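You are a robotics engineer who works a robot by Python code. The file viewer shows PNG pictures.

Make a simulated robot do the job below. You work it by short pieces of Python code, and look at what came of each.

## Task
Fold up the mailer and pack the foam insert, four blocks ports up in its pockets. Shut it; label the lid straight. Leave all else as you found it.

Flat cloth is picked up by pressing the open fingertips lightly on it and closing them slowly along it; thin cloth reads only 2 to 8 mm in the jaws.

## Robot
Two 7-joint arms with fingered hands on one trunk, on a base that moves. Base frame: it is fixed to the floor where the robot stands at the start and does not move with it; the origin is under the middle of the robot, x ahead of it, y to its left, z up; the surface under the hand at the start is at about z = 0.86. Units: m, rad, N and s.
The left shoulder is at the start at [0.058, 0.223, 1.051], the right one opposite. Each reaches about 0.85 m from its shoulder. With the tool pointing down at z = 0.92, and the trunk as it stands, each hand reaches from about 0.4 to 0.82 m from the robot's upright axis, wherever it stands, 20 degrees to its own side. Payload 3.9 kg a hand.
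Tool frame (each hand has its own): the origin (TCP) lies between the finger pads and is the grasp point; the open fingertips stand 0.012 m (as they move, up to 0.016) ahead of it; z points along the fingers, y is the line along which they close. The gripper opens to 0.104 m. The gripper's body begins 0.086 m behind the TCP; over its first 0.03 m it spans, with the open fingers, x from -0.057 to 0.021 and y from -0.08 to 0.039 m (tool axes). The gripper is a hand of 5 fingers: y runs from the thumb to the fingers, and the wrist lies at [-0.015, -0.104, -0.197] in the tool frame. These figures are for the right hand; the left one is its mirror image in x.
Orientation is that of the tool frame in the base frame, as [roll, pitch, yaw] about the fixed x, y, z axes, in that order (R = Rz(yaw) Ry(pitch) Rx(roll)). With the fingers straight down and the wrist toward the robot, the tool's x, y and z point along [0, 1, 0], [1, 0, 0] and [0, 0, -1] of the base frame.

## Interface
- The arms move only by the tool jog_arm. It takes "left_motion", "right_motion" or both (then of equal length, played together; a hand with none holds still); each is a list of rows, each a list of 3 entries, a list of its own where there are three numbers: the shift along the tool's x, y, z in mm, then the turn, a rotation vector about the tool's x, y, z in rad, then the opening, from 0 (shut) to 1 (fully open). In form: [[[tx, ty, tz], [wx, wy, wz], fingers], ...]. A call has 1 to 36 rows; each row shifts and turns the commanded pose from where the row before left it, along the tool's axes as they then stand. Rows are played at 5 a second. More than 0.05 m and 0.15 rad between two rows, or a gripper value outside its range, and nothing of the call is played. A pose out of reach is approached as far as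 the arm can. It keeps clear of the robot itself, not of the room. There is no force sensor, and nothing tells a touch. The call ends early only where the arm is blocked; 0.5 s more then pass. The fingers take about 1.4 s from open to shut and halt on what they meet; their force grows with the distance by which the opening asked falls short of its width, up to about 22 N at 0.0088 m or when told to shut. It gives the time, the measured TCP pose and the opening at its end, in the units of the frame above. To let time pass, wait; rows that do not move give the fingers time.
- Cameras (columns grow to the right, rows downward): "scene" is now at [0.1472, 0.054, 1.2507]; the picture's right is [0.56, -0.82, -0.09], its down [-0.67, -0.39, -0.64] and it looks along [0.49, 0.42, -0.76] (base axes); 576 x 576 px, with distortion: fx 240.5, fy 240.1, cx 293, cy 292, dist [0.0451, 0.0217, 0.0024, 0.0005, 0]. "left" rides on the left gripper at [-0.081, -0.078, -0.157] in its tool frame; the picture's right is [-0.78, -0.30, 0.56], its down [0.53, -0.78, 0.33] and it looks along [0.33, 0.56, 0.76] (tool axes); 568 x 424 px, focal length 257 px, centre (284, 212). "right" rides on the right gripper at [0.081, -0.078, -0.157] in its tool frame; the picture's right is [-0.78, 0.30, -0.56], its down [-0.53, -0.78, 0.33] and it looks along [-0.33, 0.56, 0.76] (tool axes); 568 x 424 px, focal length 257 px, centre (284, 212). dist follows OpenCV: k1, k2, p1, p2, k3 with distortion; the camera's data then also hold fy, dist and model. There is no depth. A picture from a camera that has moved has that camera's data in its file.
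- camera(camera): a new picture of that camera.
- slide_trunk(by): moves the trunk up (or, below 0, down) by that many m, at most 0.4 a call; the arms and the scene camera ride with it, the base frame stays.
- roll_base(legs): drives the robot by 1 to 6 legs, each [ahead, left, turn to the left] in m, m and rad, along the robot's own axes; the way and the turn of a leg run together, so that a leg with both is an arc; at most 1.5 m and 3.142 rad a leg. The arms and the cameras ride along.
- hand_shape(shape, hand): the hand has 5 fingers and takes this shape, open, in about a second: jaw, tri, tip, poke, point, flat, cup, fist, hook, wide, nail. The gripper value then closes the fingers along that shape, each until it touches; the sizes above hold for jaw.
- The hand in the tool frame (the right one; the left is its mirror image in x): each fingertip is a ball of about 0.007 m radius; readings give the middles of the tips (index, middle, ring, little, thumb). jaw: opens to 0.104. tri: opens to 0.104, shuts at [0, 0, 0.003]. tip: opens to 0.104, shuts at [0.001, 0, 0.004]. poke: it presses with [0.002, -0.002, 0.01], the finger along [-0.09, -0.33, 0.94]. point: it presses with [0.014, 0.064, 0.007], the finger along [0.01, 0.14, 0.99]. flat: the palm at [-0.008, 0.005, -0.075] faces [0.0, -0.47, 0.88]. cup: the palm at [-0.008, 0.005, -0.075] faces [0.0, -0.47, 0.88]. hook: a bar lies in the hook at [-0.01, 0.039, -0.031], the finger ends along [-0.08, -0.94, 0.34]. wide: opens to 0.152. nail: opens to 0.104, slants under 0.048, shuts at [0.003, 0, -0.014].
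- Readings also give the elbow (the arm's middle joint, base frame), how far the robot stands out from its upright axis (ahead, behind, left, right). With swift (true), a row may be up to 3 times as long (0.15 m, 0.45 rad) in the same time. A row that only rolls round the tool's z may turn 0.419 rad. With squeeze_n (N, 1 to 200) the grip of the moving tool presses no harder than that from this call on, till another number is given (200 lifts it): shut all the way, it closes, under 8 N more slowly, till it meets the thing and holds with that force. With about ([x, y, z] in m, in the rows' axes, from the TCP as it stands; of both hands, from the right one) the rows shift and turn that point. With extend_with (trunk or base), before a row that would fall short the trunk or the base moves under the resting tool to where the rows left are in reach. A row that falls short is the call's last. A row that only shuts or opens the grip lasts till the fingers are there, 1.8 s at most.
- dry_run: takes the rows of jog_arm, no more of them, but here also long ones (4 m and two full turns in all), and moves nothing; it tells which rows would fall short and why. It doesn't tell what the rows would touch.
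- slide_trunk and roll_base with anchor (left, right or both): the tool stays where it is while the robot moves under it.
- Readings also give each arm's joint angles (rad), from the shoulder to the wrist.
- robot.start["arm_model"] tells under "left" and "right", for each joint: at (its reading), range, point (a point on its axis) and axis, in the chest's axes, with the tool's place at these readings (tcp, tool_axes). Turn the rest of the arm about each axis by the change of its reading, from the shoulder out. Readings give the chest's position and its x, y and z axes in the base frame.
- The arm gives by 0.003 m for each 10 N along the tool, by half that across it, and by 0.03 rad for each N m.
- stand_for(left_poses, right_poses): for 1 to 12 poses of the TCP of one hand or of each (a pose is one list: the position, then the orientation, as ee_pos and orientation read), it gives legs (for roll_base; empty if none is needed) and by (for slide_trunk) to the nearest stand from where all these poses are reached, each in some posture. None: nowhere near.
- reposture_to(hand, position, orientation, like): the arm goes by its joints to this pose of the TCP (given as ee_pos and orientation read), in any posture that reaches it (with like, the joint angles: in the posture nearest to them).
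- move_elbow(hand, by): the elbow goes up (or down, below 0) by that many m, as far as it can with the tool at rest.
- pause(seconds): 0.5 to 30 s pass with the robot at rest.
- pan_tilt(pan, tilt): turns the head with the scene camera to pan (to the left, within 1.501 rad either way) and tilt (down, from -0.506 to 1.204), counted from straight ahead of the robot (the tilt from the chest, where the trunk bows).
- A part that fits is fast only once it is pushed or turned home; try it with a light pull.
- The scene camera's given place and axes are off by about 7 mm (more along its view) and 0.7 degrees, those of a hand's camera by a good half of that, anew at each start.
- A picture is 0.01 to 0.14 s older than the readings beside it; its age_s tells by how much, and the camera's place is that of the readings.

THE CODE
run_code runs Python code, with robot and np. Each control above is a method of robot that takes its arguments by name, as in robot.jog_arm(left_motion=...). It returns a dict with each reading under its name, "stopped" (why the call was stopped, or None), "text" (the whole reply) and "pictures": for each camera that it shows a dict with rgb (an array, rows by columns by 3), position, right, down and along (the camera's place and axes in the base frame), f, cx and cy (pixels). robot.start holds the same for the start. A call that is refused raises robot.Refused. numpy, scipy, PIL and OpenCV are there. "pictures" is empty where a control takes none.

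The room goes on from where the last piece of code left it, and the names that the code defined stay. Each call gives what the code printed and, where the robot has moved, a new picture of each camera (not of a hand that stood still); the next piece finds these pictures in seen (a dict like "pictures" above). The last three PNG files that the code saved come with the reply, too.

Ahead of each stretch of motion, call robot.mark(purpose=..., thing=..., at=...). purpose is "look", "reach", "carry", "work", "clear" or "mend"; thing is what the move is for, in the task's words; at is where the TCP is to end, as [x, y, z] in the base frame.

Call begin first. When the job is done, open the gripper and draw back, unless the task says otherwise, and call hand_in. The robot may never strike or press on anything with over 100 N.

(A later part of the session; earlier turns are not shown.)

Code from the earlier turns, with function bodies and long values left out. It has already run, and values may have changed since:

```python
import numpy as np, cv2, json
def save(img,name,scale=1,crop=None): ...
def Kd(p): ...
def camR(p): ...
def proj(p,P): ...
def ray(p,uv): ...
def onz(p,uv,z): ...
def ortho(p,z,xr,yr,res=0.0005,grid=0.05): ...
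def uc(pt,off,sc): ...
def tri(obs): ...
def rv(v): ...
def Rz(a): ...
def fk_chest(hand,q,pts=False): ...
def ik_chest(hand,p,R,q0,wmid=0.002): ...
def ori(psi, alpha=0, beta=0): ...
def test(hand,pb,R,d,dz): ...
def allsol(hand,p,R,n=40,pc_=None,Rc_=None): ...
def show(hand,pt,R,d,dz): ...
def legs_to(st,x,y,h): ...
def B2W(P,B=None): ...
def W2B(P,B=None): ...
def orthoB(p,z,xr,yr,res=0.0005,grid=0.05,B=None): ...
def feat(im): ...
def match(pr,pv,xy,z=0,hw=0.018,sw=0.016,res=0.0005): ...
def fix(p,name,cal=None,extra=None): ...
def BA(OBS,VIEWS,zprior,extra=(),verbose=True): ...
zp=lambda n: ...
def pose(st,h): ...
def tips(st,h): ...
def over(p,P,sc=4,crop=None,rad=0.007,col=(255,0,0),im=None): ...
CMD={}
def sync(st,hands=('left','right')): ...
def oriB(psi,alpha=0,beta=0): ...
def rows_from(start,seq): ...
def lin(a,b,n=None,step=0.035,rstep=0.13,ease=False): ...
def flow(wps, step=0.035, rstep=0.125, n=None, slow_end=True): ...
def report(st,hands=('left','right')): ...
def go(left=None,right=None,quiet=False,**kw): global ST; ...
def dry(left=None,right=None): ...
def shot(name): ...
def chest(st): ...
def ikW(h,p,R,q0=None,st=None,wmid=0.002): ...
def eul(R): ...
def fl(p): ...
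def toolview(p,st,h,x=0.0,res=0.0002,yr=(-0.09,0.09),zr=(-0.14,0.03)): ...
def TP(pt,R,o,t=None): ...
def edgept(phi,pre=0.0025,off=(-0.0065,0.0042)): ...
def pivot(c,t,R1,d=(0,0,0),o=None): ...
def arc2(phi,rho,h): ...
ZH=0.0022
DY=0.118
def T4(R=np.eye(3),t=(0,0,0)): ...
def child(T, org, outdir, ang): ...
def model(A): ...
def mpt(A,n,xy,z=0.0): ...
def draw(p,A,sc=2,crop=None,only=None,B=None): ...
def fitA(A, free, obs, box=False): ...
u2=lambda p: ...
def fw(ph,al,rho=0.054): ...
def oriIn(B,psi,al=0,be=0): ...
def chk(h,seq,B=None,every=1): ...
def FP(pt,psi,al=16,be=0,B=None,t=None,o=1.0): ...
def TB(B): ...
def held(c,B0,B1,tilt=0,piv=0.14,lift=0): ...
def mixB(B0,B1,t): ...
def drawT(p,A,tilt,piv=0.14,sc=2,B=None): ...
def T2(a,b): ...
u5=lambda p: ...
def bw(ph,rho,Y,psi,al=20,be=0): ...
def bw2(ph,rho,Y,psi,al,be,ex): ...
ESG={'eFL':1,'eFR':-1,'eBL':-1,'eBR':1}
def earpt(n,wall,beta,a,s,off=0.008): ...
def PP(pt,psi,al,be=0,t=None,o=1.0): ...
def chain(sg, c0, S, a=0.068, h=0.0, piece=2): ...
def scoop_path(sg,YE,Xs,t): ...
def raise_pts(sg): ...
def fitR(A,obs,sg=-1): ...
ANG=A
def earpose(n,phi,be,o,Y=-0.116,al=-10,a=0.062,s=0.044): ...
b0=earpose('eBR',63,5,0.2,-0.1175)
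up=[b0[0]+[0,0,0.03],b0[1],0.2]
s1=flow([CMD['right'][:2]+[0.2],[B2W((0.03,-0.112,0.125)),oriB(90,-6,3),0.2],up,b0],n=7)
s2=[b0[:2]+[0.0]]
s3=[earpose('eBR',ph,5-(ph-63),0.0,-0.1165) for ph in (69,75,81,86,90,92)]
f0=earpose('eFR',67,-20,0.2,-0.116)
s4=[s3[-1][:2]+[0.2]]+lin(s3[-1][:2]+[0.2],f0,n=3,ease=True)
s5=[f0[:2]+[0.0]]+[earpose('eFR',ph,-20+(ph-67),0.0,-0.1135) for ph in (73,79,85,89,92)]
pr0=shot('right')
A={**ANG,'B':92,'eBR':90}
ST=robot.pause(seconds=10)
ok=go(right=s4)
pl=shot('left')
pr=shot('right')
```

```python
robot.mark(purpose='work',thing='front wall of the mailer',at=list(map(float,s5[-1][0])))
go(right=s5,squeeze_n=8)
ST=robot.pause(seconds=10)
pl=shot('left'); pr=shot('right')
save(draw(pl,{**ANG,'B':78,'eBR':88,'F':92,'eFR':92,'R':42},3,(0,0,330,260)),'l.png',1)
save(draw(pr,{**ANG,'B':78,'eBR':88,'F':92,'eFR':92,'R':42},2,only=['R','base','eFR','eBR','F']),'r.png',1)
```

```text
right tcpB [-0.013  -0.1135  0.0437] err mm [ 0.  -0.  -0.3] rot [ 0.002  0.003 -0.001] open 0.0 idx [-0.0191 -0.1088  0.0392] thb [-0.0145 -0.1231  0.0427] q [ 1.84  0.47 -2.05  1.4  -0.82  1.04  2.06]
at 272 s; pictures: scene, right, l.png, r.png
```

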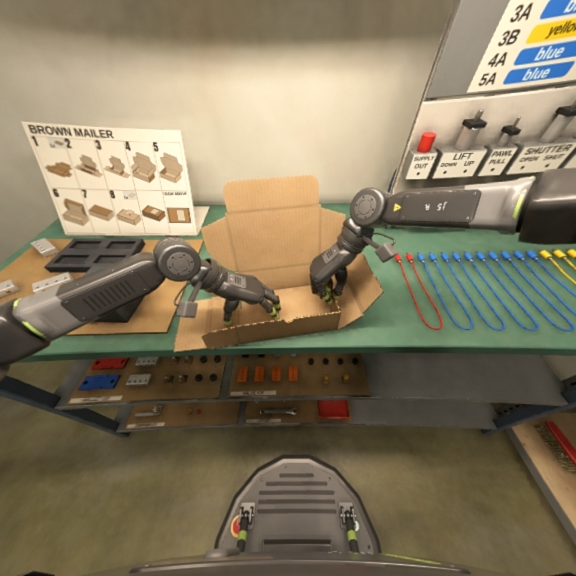

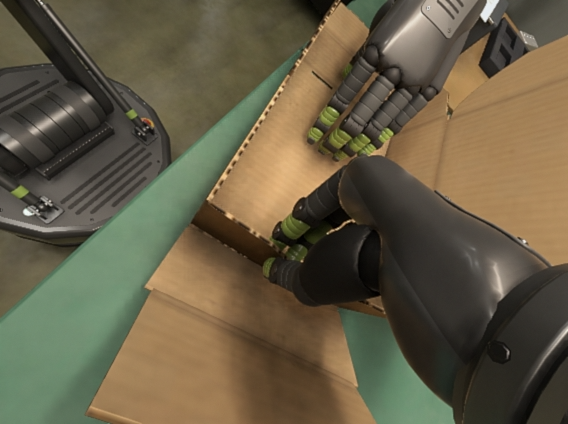

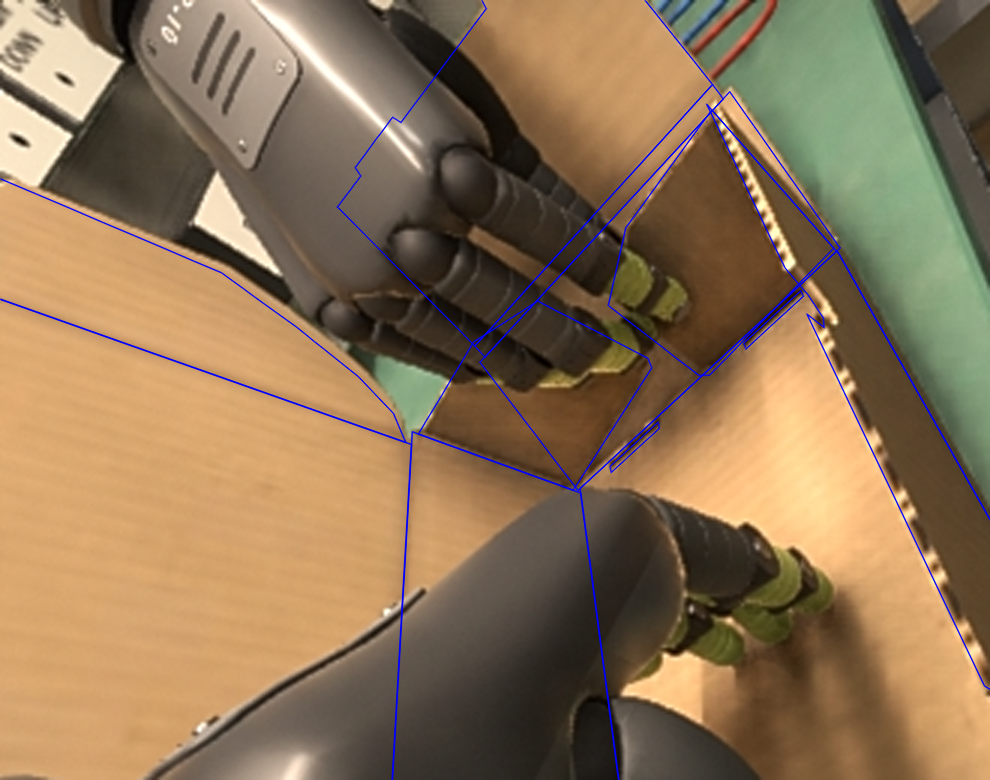

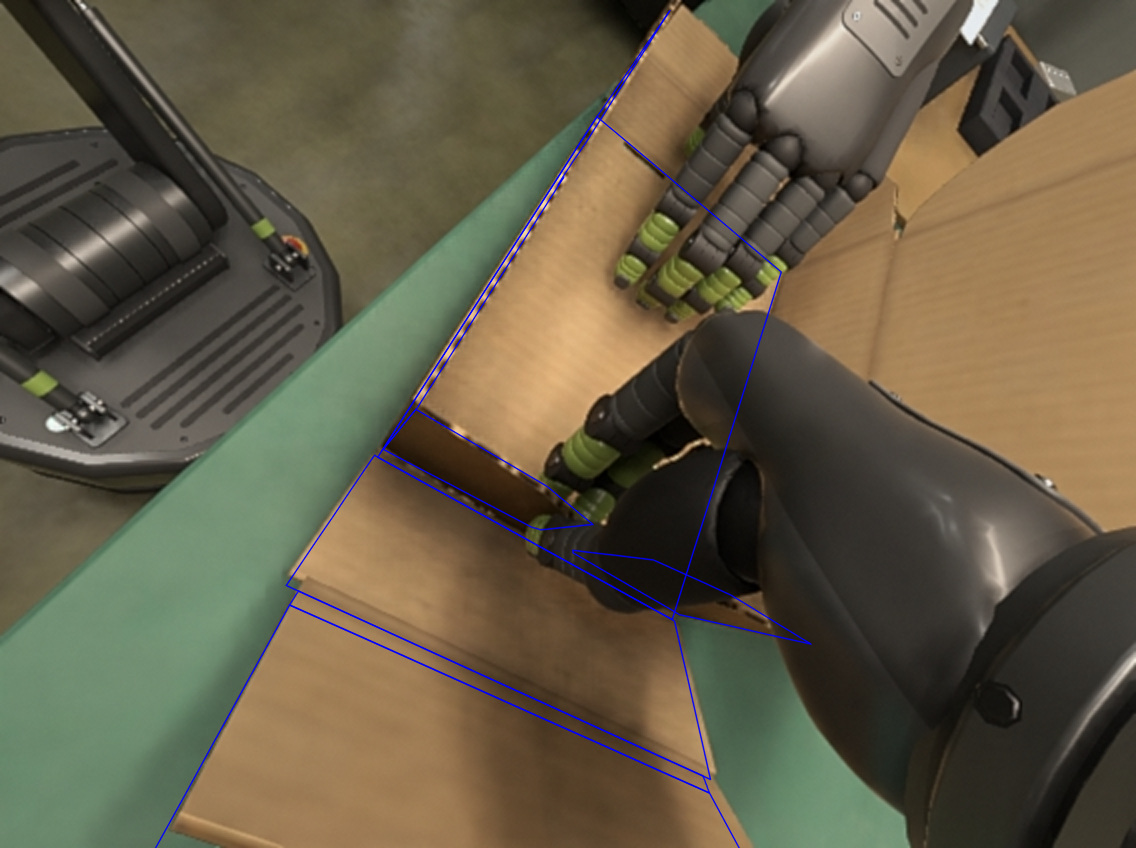

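```python
def FJ(y,z,al,o,sg=-1,X=0.0):
    # middle fingertip's centre at box (X,y,z); hand faces the box from side sg
    R=oriB(-90*sg,al); t=np.array([0.011*sg,0.007+0.052*o,0.004])
    return [B2W((X,y,z))-R@t,R,o]
def thumb_of(w): return W2B(w[0]+w[1]@np.array([0,-0.008-0.052*w[2],0.0025]))
e=chain(-1,45,21); print(e)
hov=FJ(e[0]-0.003,e[1]+0.019,40,0.62)
wp=[CMD['right'][:2]+[0.2],[B2W((-0.013,-0.115,0.10)),oriB(90,-6,3),0.2],[B2W((-0.012,-0.135,0.148)),oriB(90,6),0.25],[B2W((-0.011,-0.195,0.166)),oriB(90,24),0.62],[B2W((-0.011,-0.232,0.145)),oriB(90,36),0.62],hov]
seq=[wp[0]]+flow(wp,step=0.03)
print(len(seq),[np.round(thumb_of(w)[1:],3) for w in seq])
robot.mark(purpose='reach',thing='right inner wall of the mailer',at=list(map(float,hov[0])))
go(right=seq,squeeze_n=200)
pl=shot('left'); pr=shot('right'); ps=shot('scene')
A={**ANG,'B':78,'eBR':87,'F':80,'eFR':88,'R':45,'R1':10.5,'R2':10.5}
save(draw(pl,A,3,(0,0,330,260)),'l.png',1)
save(draw(pr,A,2,only=['R','base','eFR','eBR','F']),'r.png',1)
save(draw(ps,A,6,(280,220,420,350),only=['R','base','eFR','eBR']),'s.png',1)
print(W2B(tips(ST,'right')))
```

```text
[-0.1989  0.1191]
11 [array([-0.132,  0.045]), array([-0.132,  0.065]), array([-0.133,  0.094]), array([-0.14 ,  0.123]), array([-0.156,  0.143]), array([-0.183,  0.15 ]), array([-0.215,  0.15 ]), array([-0.241,  0.143]), array([-0.262,  0.125]), array([-0.264,  0.104]), array([-0.264,  0.088])]
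right tcpB [-0.01   -0.2361  0.1146] err mm [ 1.  -1.5 -1.4] rot [-0.002  0.002 -0.   ] open 0.0631 idx [-0.0157 -0.2037  0.1361] thb [-0.0104 -0.2657  0.0857] q [ 1.48  0.83 -1.63  1.03 -0.22  1.49  1.39]
[[-0.0157 -0.2037  0.1361]
 [ 0.0011 -0.2038  0.1371]
 [ 0.0173 -0.2062  0.1403]
 [ 0.0336 -0.2119  0.1504]
 [-0.0104 -0.2657  0.0857]]
at 277 s; pictures: scene, right, l.png, r.png, s.png
```

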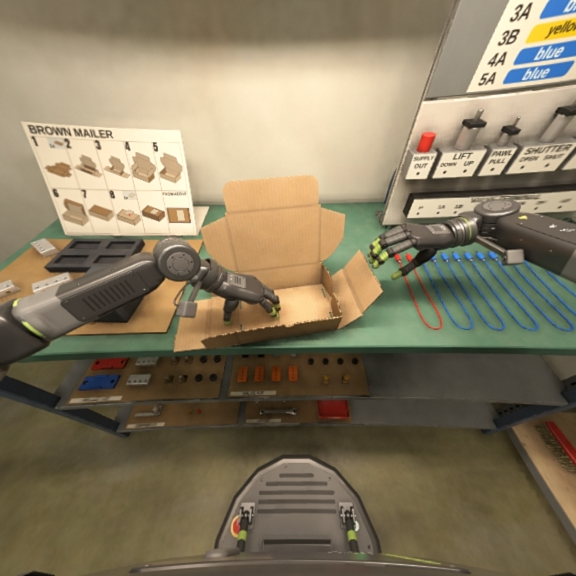

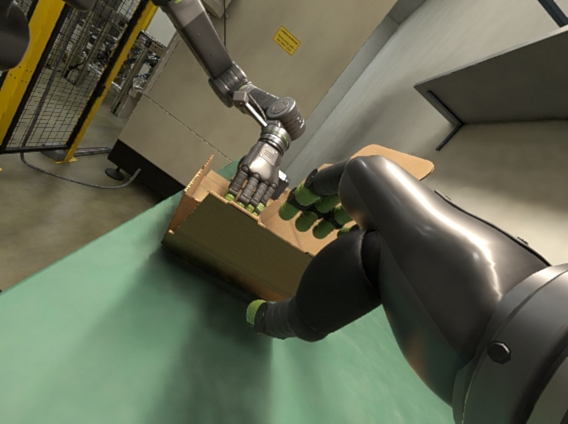

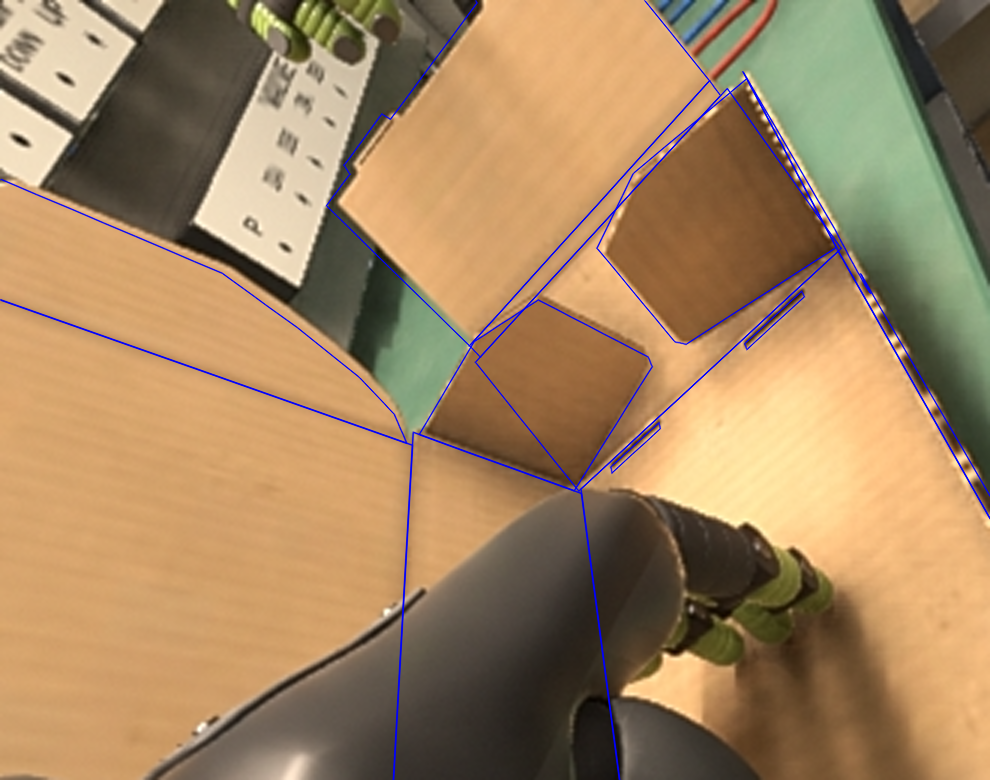

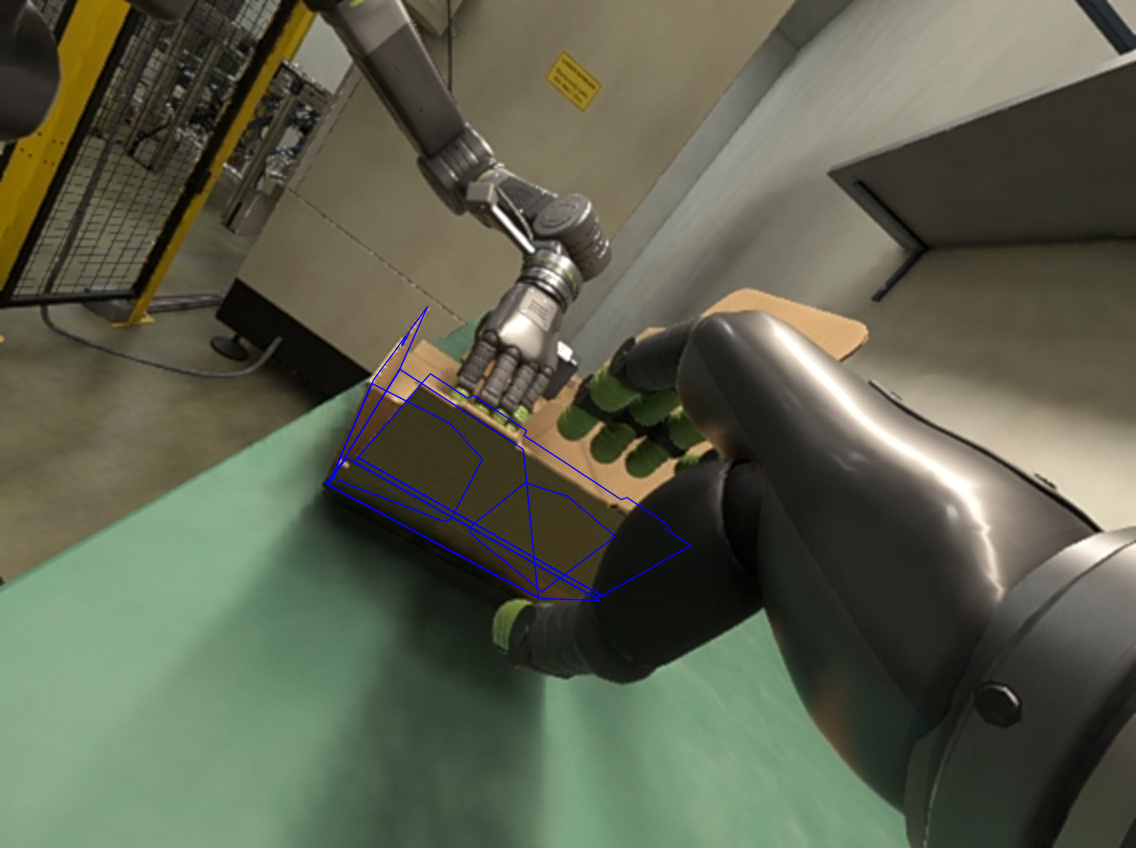

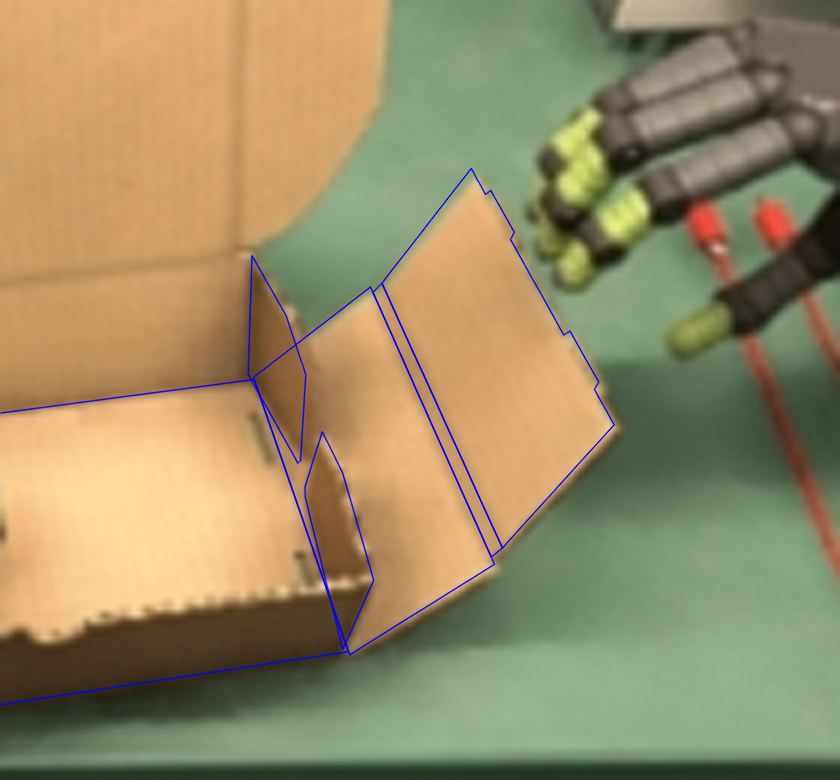

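```python
A=fitR(A,[(pr,'R2',(0.068,-0.072),0.0,u2((420,384))),(pl,'R2',(0.068,0.072),0.0,uc((336,203),(0,0),3)),(ps,'R2',(0.068,-0.072),0.0,uc((619,428),(280,220),6)),(ps,'R',(0.0705,-0.078),0.0,uc((498,570),(280,220),6)),(pr,'R',(0.0705,-0.078),0.0,u2((343,465)))])
c0r,Sr=A['R'],2*A['R1']
def roll_pt(c0,S,sg=-1,nrm=48):
    Th=c0+S
    if Th-90<nrm: return chain(sg,c0,S,0.0675,0.001)+0.0068*np.array([sg*np.cos(np.radians(nrm)),np.sin(np.radians(nrm))])
    return chain(sg,c0,S,0.0675-0.0075*np.radians(Th-90-nrm),0.0078)
path=[(c0r,Sr,50,0.88),(56,28,50,0.88),(66,38,49,0.86),(74,50,48,0.82),(79,62,46,0.78),(82,75,44,0.74),(84,88,42,0.72)]
W=[FJ(*roll_pt(c0,S),al,o) for c0,S,al,o in path]
for w,pp in zip(W,path): print(pp,roll_pt(*pp[:2]),thumb_of(w))
p0=roll_pt(c0r,Sr)
pre=flow([CMD['right'],FJ(p0[0]-0.006,p0[1]+0.006,49,0.88),W[0]],n=4)
seq=flow(W,step=0.014)
dry(right=pre+seq)
```

```text
c0,S [42. 22.] res [ 1.4  0.3  0.4  1.3  0.8  0.3  0.2 -0.5 -0.3 -0.4]
(np.float64(42.04462929692219), np.float64(21.98967141955981), 50, 0.88) [-0.209   0.1195] [-0.011  -0.2786  0.0389]
(56, 28, 50, 0.88) [-0.1721  0.1384] [-0.011  -0.2417  0.0577]
(66, 38, 49, 0.86) [-0.1364  0.1434] [-0.011  -0.206   0.0655]
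(74, 50, 48, 0.82) [-0.1041  0.1375] [-0.011  -0.1723  0.0639]
(79, 62, 46, 0.78) [-0.0822  0.1253] [-0.011  -0.15    0.0572]
(82, 75, 44, 0.74) [-0.0681  0.1098] [-0.011  -0.1353  0.047 ]
(84, 88, 42, 0.72) [-0.0603  0.0935] [-0.011  -0.1281  0.0345]
every row is in reach
right fingertips at the last pose, as now bent (base frame): [[0.476, -0.155, 0.949], [0.492, -0.148, 0.949], [0.507, -0.143, 0.952], [0.525, -0.144, 0.962], [0.505, -0.207, 0.896]]
at 279 s; pictures: scene
```

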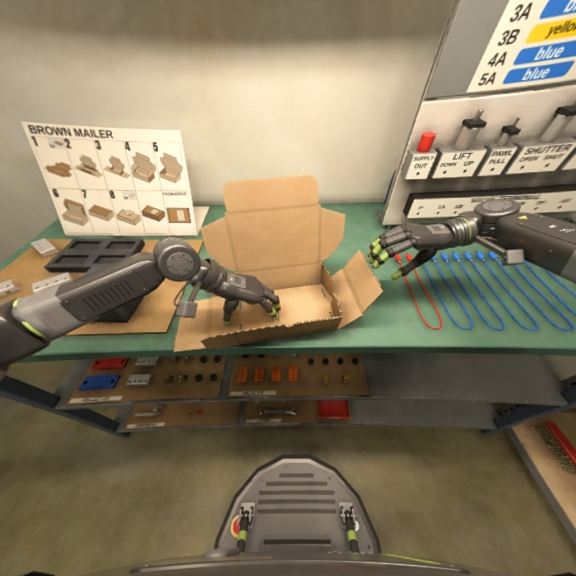

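```python
path=[(c0r,Sr,50,0.88),(55,28,50,0.88),(65,38,49,0.86),(73,50,48,0.82),(78,62,46,0.79),(81,75,44,0.77),(84,88,42,0.75)]
W=[FJ(*roll_pt(c0,S,nrm=56),al,o) for c0,S,al,o in path]
p0=roll_pt(c0r,Sr,nrm=56)
pre=flow([CMD['right'],FJ(p0[0]-0.004,p0[1]+0.007,49,0.88),W[0]],n=4)
seq=flow(W[:4],step=0.015)
robot.mark(purpose='work',thing='right side wall of the mailer',at=list(map(float,W[-1][0])))
go(right=pre+seq)
pl=shot('left'); pr=shot('right'); ps=shot('scene')
A={**A,'R':73,'R1':25,'R2':25,'eBR':85}
save(draw(pl,A,3,(0,0,330,260)),'l.png',1)
save(draw(pr,A,2,only=['R','base','F']),'r.png',1)
save(draw(ps,A,6,(280,220,420,350),only=['R','base','eFR','eBR']),'s.png',1)
```

```text
right tcpB [-0.0108 -0.1421  0.102 ] err mm [ 0.2 -0.2 -2.1] rot [ 0.004 -0.001 -0.   ] open 0.0851 idx [-0.0169 -0.1074  0.1337] thb [-0.0108 -0.1682  0.0669] q [ 1.38  0.77 -1.61  1.21 -0.1   1.27  1.32]
at 283 s; pictures: scene, right, l.png, r.png, s.png
```

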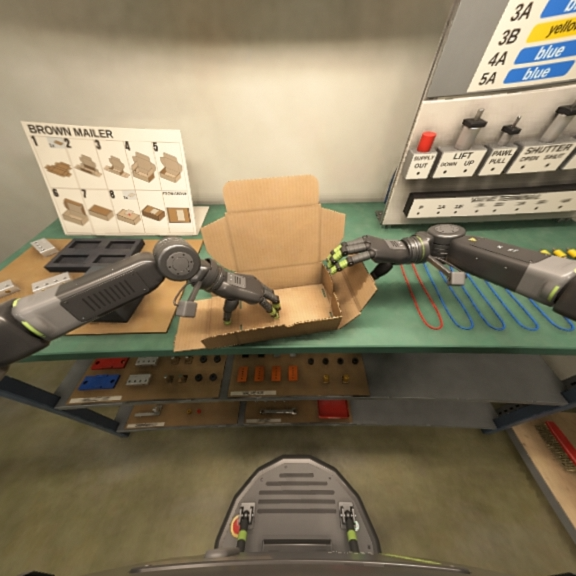

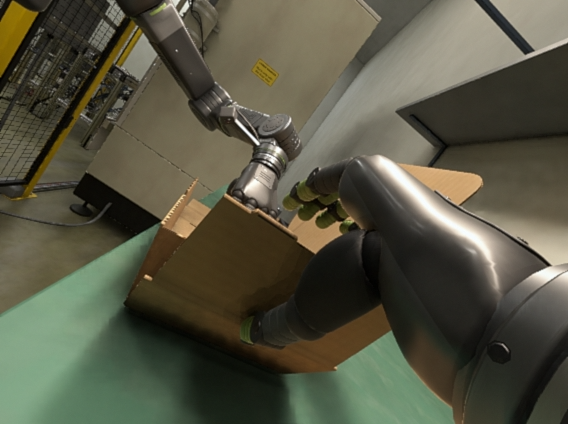

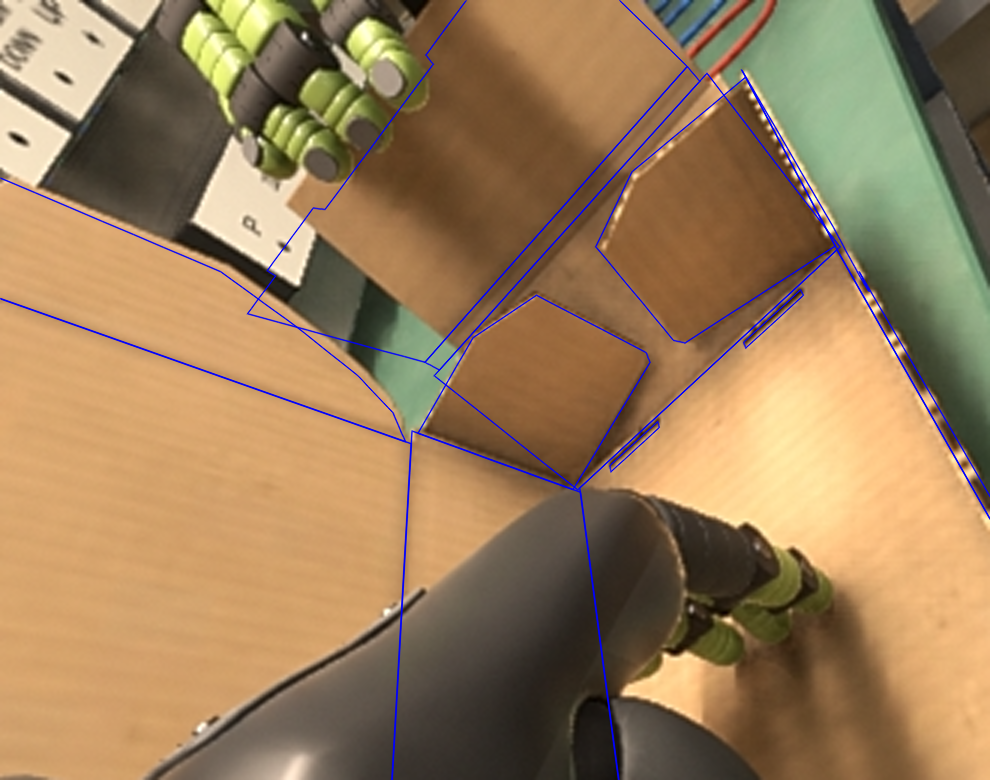

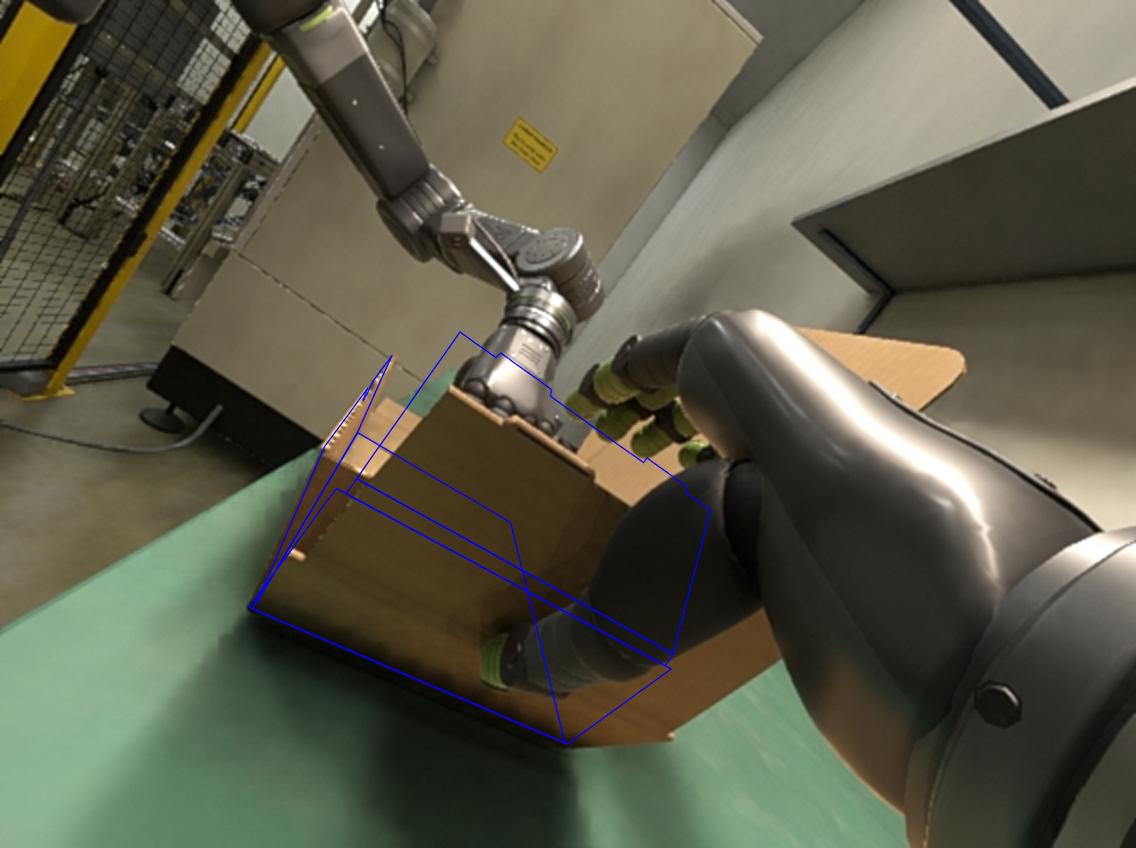

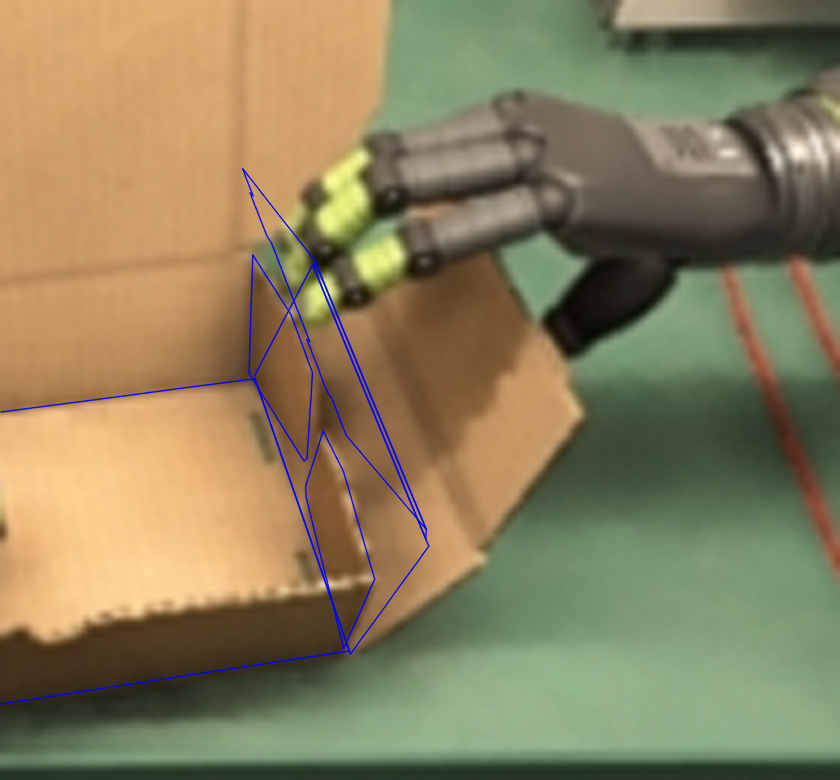

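```python
print(ST['right_fingertips'],ST['right_opening'])
A=fitR({**A,'R':52,'R1':11,'R2':11},[(pr,'R2',(0.068,-0.072),0.0,u2((451,388))),(pl,'R2',(0.068,0.072),0.0,uc((289,205),(0,0),3)),(ps,'R2',(0.068,-0.072),0.0,uc((584,413),(280,220),6)),(ps,'R',(0.0705,-0.078),0.0,uc((486,562),(280,220),6)),(pr,'R',(0.0705,-0.078),0.0,u2((291,552))),(pr,'R',(0.0705,0.078),0.0,u2((673,739)))])
print(mpt(A,'R2',(0.068,0)))
save(toolview(pr,ST,'right',0.0),'r.png',1)
save(draw(pr,A,4,(120,140,400,390),only=['R']),'r2.png',1)
```

```text
[[0.0061, 0.0467, 0.0047], [-0.0115, 0.0479, 0.0034], [-0.0277, 0.0467, 0.0004], [-0.0424, 0.0447, -0.0133], [0.0, -0.0436, 0.0039]] 0.0851
c0,S [50.7 22.4] res [ 0.9 -1.   3.1 -0.3 -0.2  0.  -0.3 -0.7  1.4  1.7  1.1 -0.7]
[ 0.     -0.1852  0.1271]
at 283 s; pictures: r.png, r2.png
```

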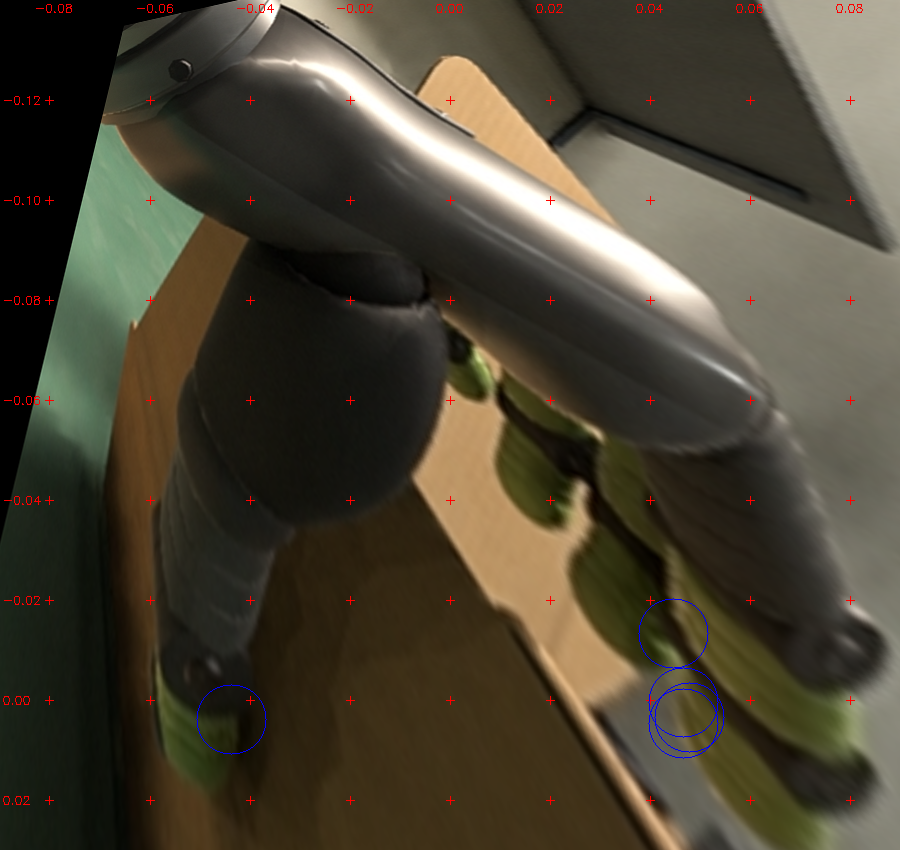

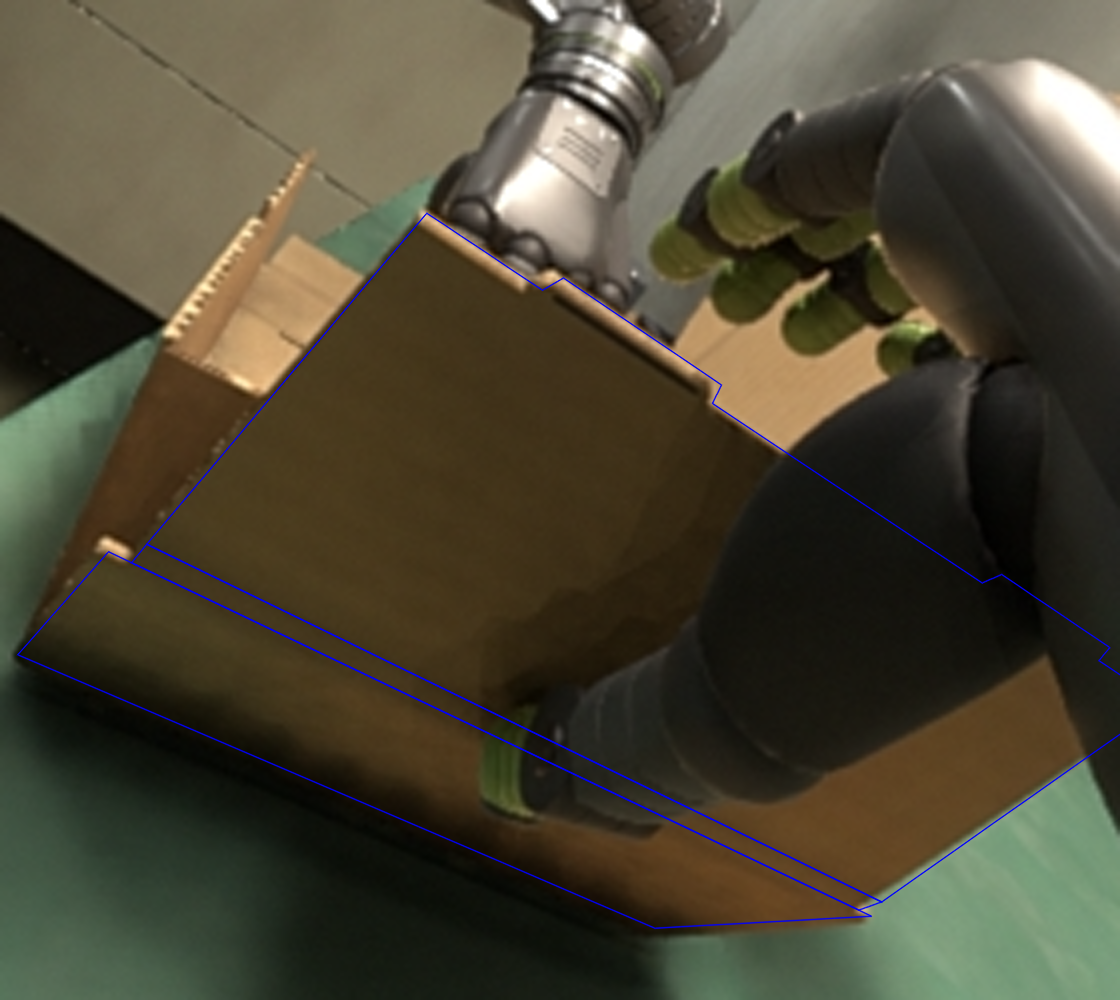

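```python
ST=robot.pause(seconds=0.5); report(ST)
print(ST['right_fingertips'],ST['right_opening'])
pr=shot('right')
save(toolview(pr,ST,'right',0.0),'r.png',1)
save(draw(pr,A,4,(120,140,400,390),only=['R']),'r2.png',1)
```

```text
left tcpB [-0.0172  0.0831  0.0131] err mm [ 0.8 -1.9  6.6] rot [-0.029 -0.011 -0.   ] open 0.0941 idx [-0.0227  0.0253  0.0107] thb [-0.0169  0.1418  0.0113] q [ 1.16  0.8  -1.23  1.8   1.58 -1.05 -0.55]
right tcpB [-0.0106 -0.1424  0.102 ] err mm [ 0.4 -0.6 -2.1] rot [ 0.004 -0.001 -0.   ] open 0.0851 idx [-0.0171 -0.1058  0.1367] thb [-0.0106 -0.1741  0.0624] q [ 1.38  0.77 -1.61  1.21 -0.1   1.27  1.32]
[[0.0065, 0.0503, 0.0042], [-0.011, 0.0502, 0.0037], [-0.0276, 0.0502, 0.0004], [-0.043, 0.0472, -0.0135], [0.0, -0.0506, 0.0028]] 0.0851
at 286 s; pictures: scene, r.png, r2.png
```

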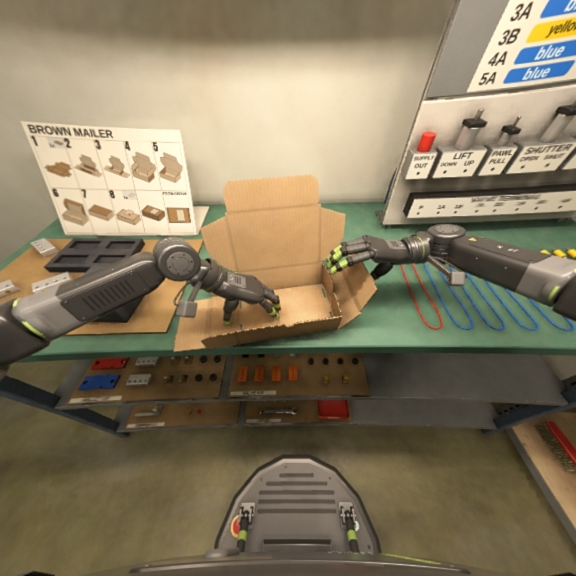

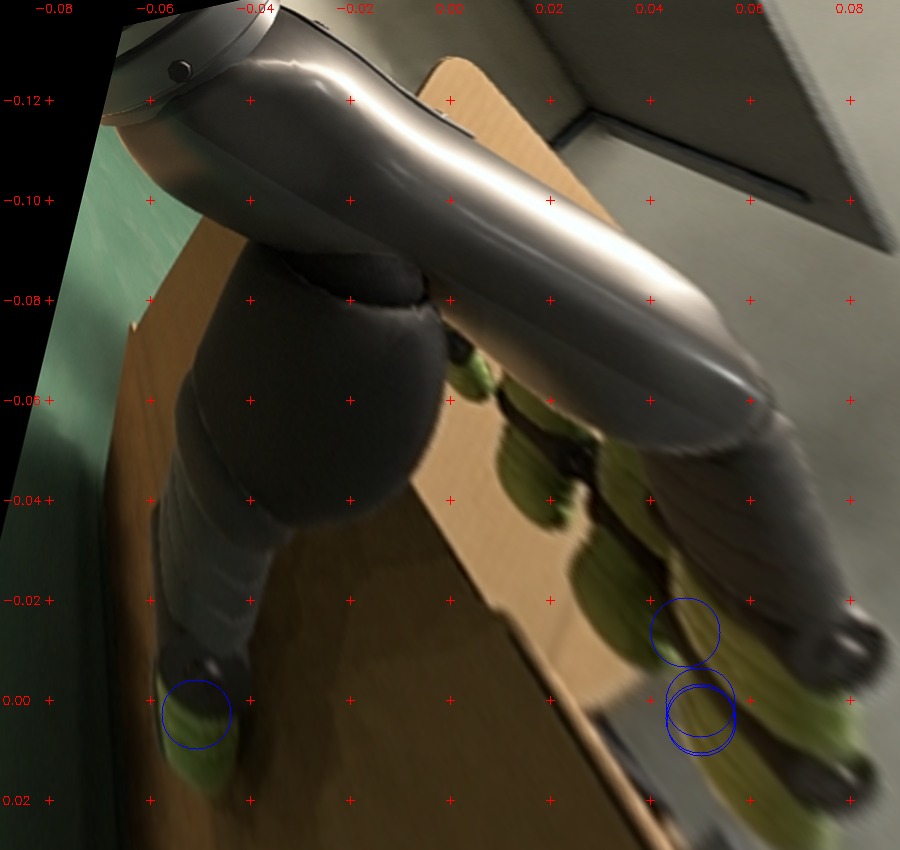

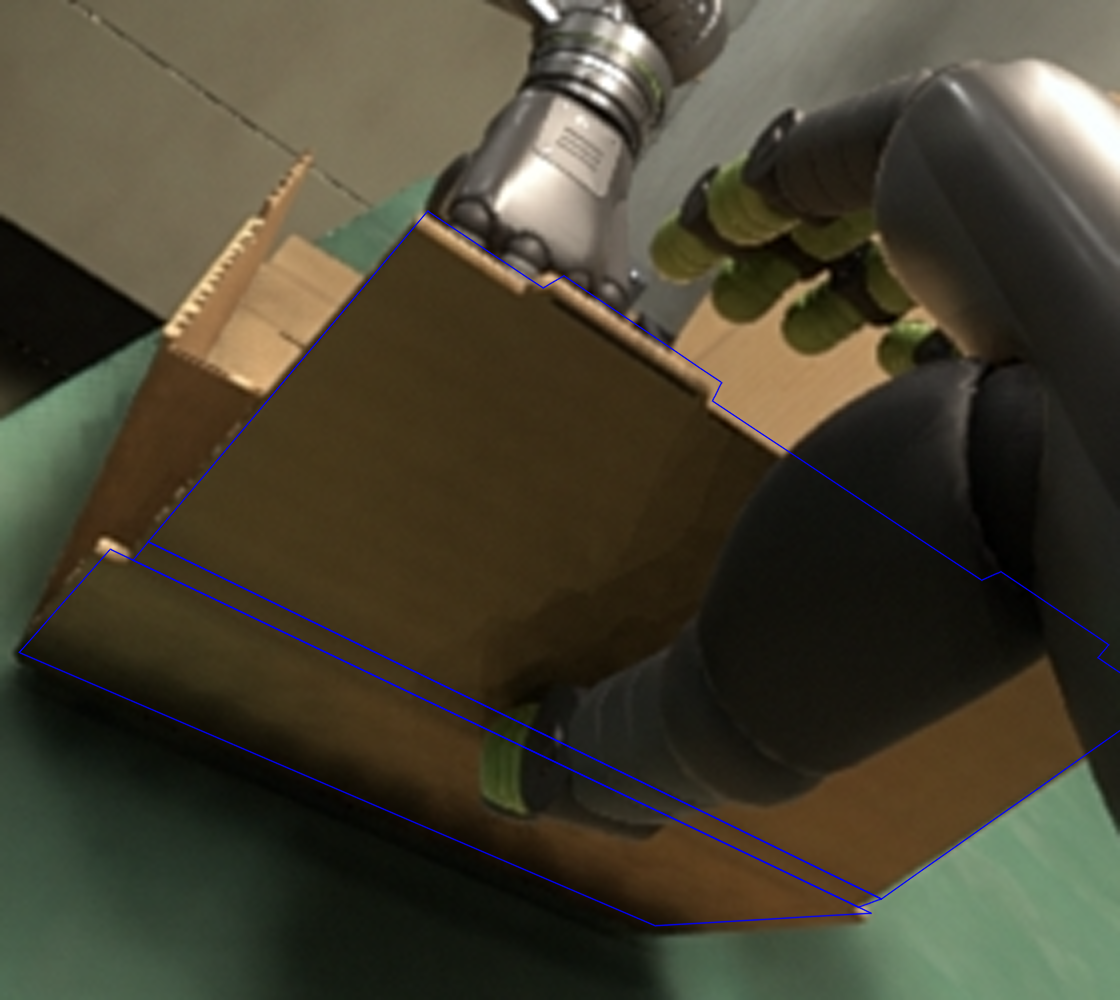

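```python
O=0.82
def FJ(y,z,al,o,sg=-1,X=0.0):
    R=oriB(-90*sg,al); t=np.array([0.011*sg,0.0075+0.052*o,0.004])
    return [B2W((X,y,z))-R@t,R,o]
p0=roll_pt(50.5,22,nrm=58); p1=p0+0.008*np.array([np.cos(np.radians(56)),-np.sin(np.radians(56))])
path=[(54,46,49),(66,52,48),(75,62,45),(80,75,41),(84,88,37)]
W=[FJ(*p1,50,O)]+[FJ(*(roll_pt(c0,S,nrm=58)+[0,-0.001]),al,O) for c0,S,al in path]
print(p0,p1,[np.hypot(*(roll_pt(c0,S,nrm=58)-[-DY,ZH])) for c0,S,al in path],np.hypot(*(p1-[-DY,ZH])))
print([thumb_of(w)[1:] for w in W])
back=flow([CMD['right'],FJ(-0.15,0.144,49,O),FJ(p0[0]-0.003,p0[1]+0.009,50,O),FJ(*p0,50,O)],n=6)
robot.mark(purpose='mend',thing='right inner wall of the mailer',at=list(map(float,W[0][0])))
ok=go(right=back+lin(back[-1],W[0],n=2))
pr=shot('right'); ps=shot('scene')
A={**A,'R':44,'R1':20,'R2':20}
save(draw(pr,A,4,(120,140,400,390),only=['R']),'r2.png',1)
save(draw(ps,A,6,(280,220,420,350),only=['R','base','eFR','eBR']),'s.png',1)
```

```text
[-0.1906  0.1317] [-0.1861  0.1251] [np.float64(0.139916219991619), np.float64(0.1362423114815099), np.float64(0.12956889889636417), np.float64(0.11981120899061164), np.float64(0.10887630416436651)] 0.14048465323959608
[array([-0.252 ,  0.0488]), array([-0.2209,  0.0614]), array([-0.1878,  0.0635]), array([-0.1618,  0.0574]), array([-0.1475,  0.0462]), array([-0.1404,  0.0333])]
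right tcpB [-0.0116 -0.2218  0.091 ] err mm [-0.6 -0.4  1.8] rot [ 0.004 -0.    -0.003] open 0.0851 idx [-0.0179 -0.1864  0.127 ] thb [-0.0117 -0.252   0.0503] q [ 1.34  0.78 -1.58  0.94 -0.09  1.55  1.28]
at 289 s; pictures: scene, right, r2.png, s.png
```

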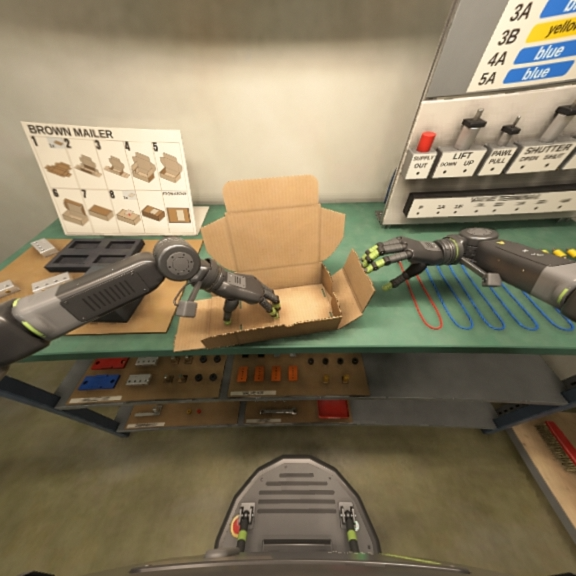

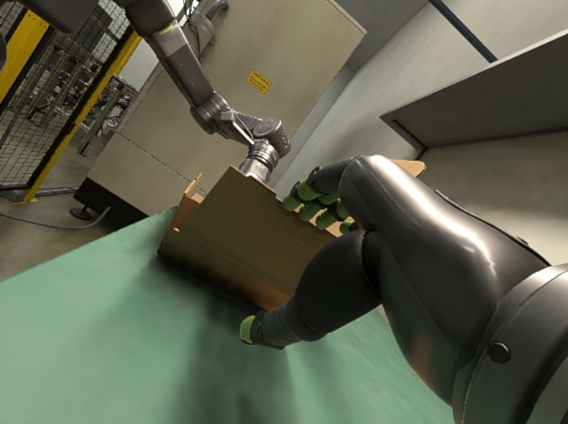

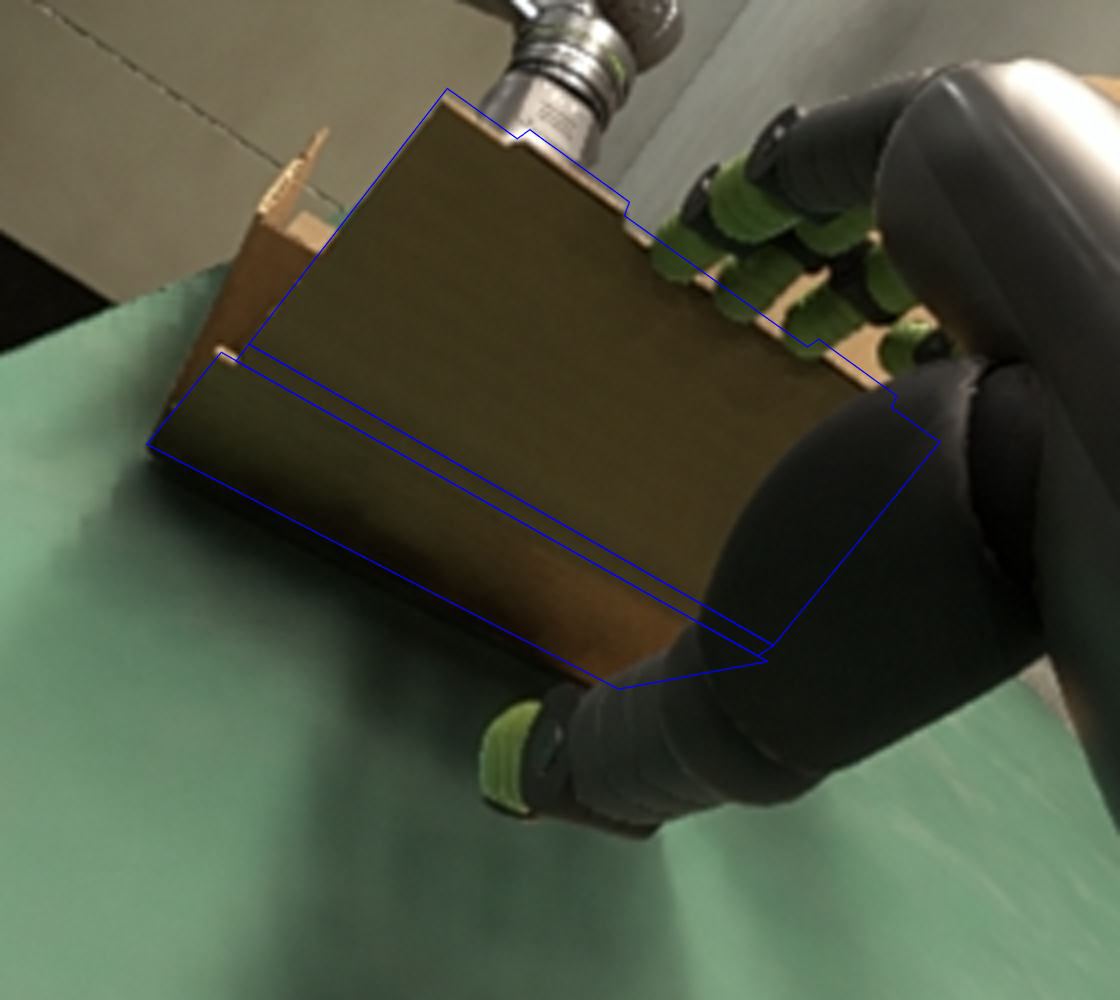

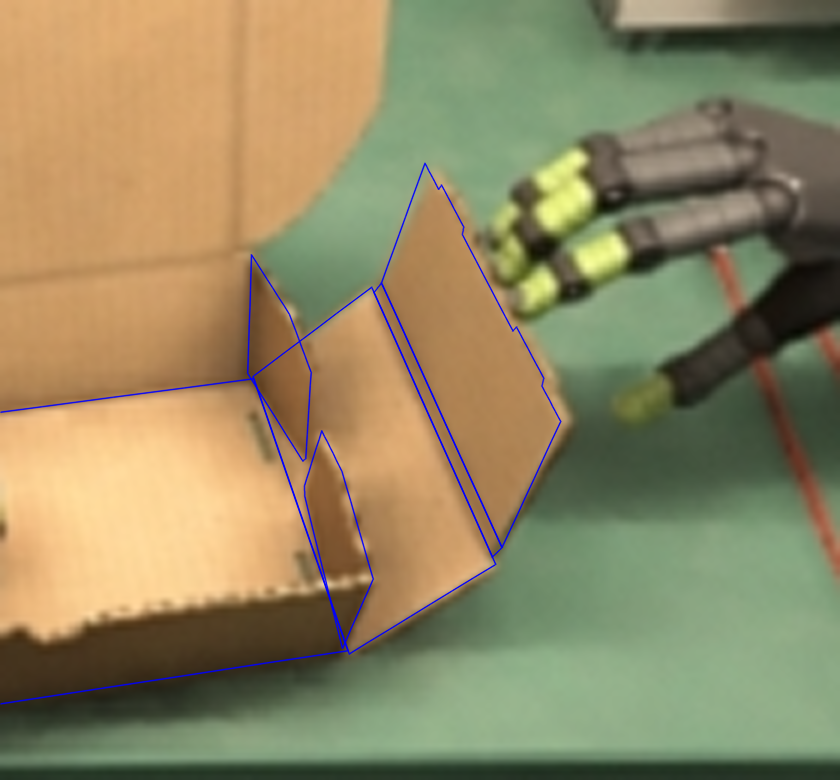

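```python
seq=flow(W,step=0.015)
robot.mark(purpose='work',thing='right side wall of the mailer',at=list(map(float,W[-1][0])))
go(right=seq)
pl=shot('left'); pr=shot('right'); ps=shot('scene')
A={**A,'R':84,'R1':44,'R2':44,'eBR':88}
save(draw(pl,A,3,(0,0,330,260)),'l.png',1)
save(draw(pr,A,2,only=['R','base','F']),'r.png',1)
save(draw(ps,A,6,(280,220,420,350),only=['R','base','eFR','eBR']),'s.png',1)
print(W2B(tips(ST,'right')))
```

```text
right tcpB [-0.0113 -0.0999  0.066 ] err mm [-0.3  1.6  0.3] rot [0.007 0.    0.001] open 0.0845 idx [-0.0179 -0.0574  0.0932] thb [-0.0113 -0.1384  0.033 ] q [ 1.44  0.72 -1.7   1.31 -0.24  1.08  1.4 ]
[[-0.0179 -0.0574  0.0932]
 [ 0.0003 -0.057   0.094 ]
 [ 0.0163 -0.0597  0.0962]
 [ 0.0302 -0.0709  0.1068]
 [-0.0113 -0.1384  0.033 ]]
at 293 s; pictures: scene, right, l.png, r.png, s.png
```

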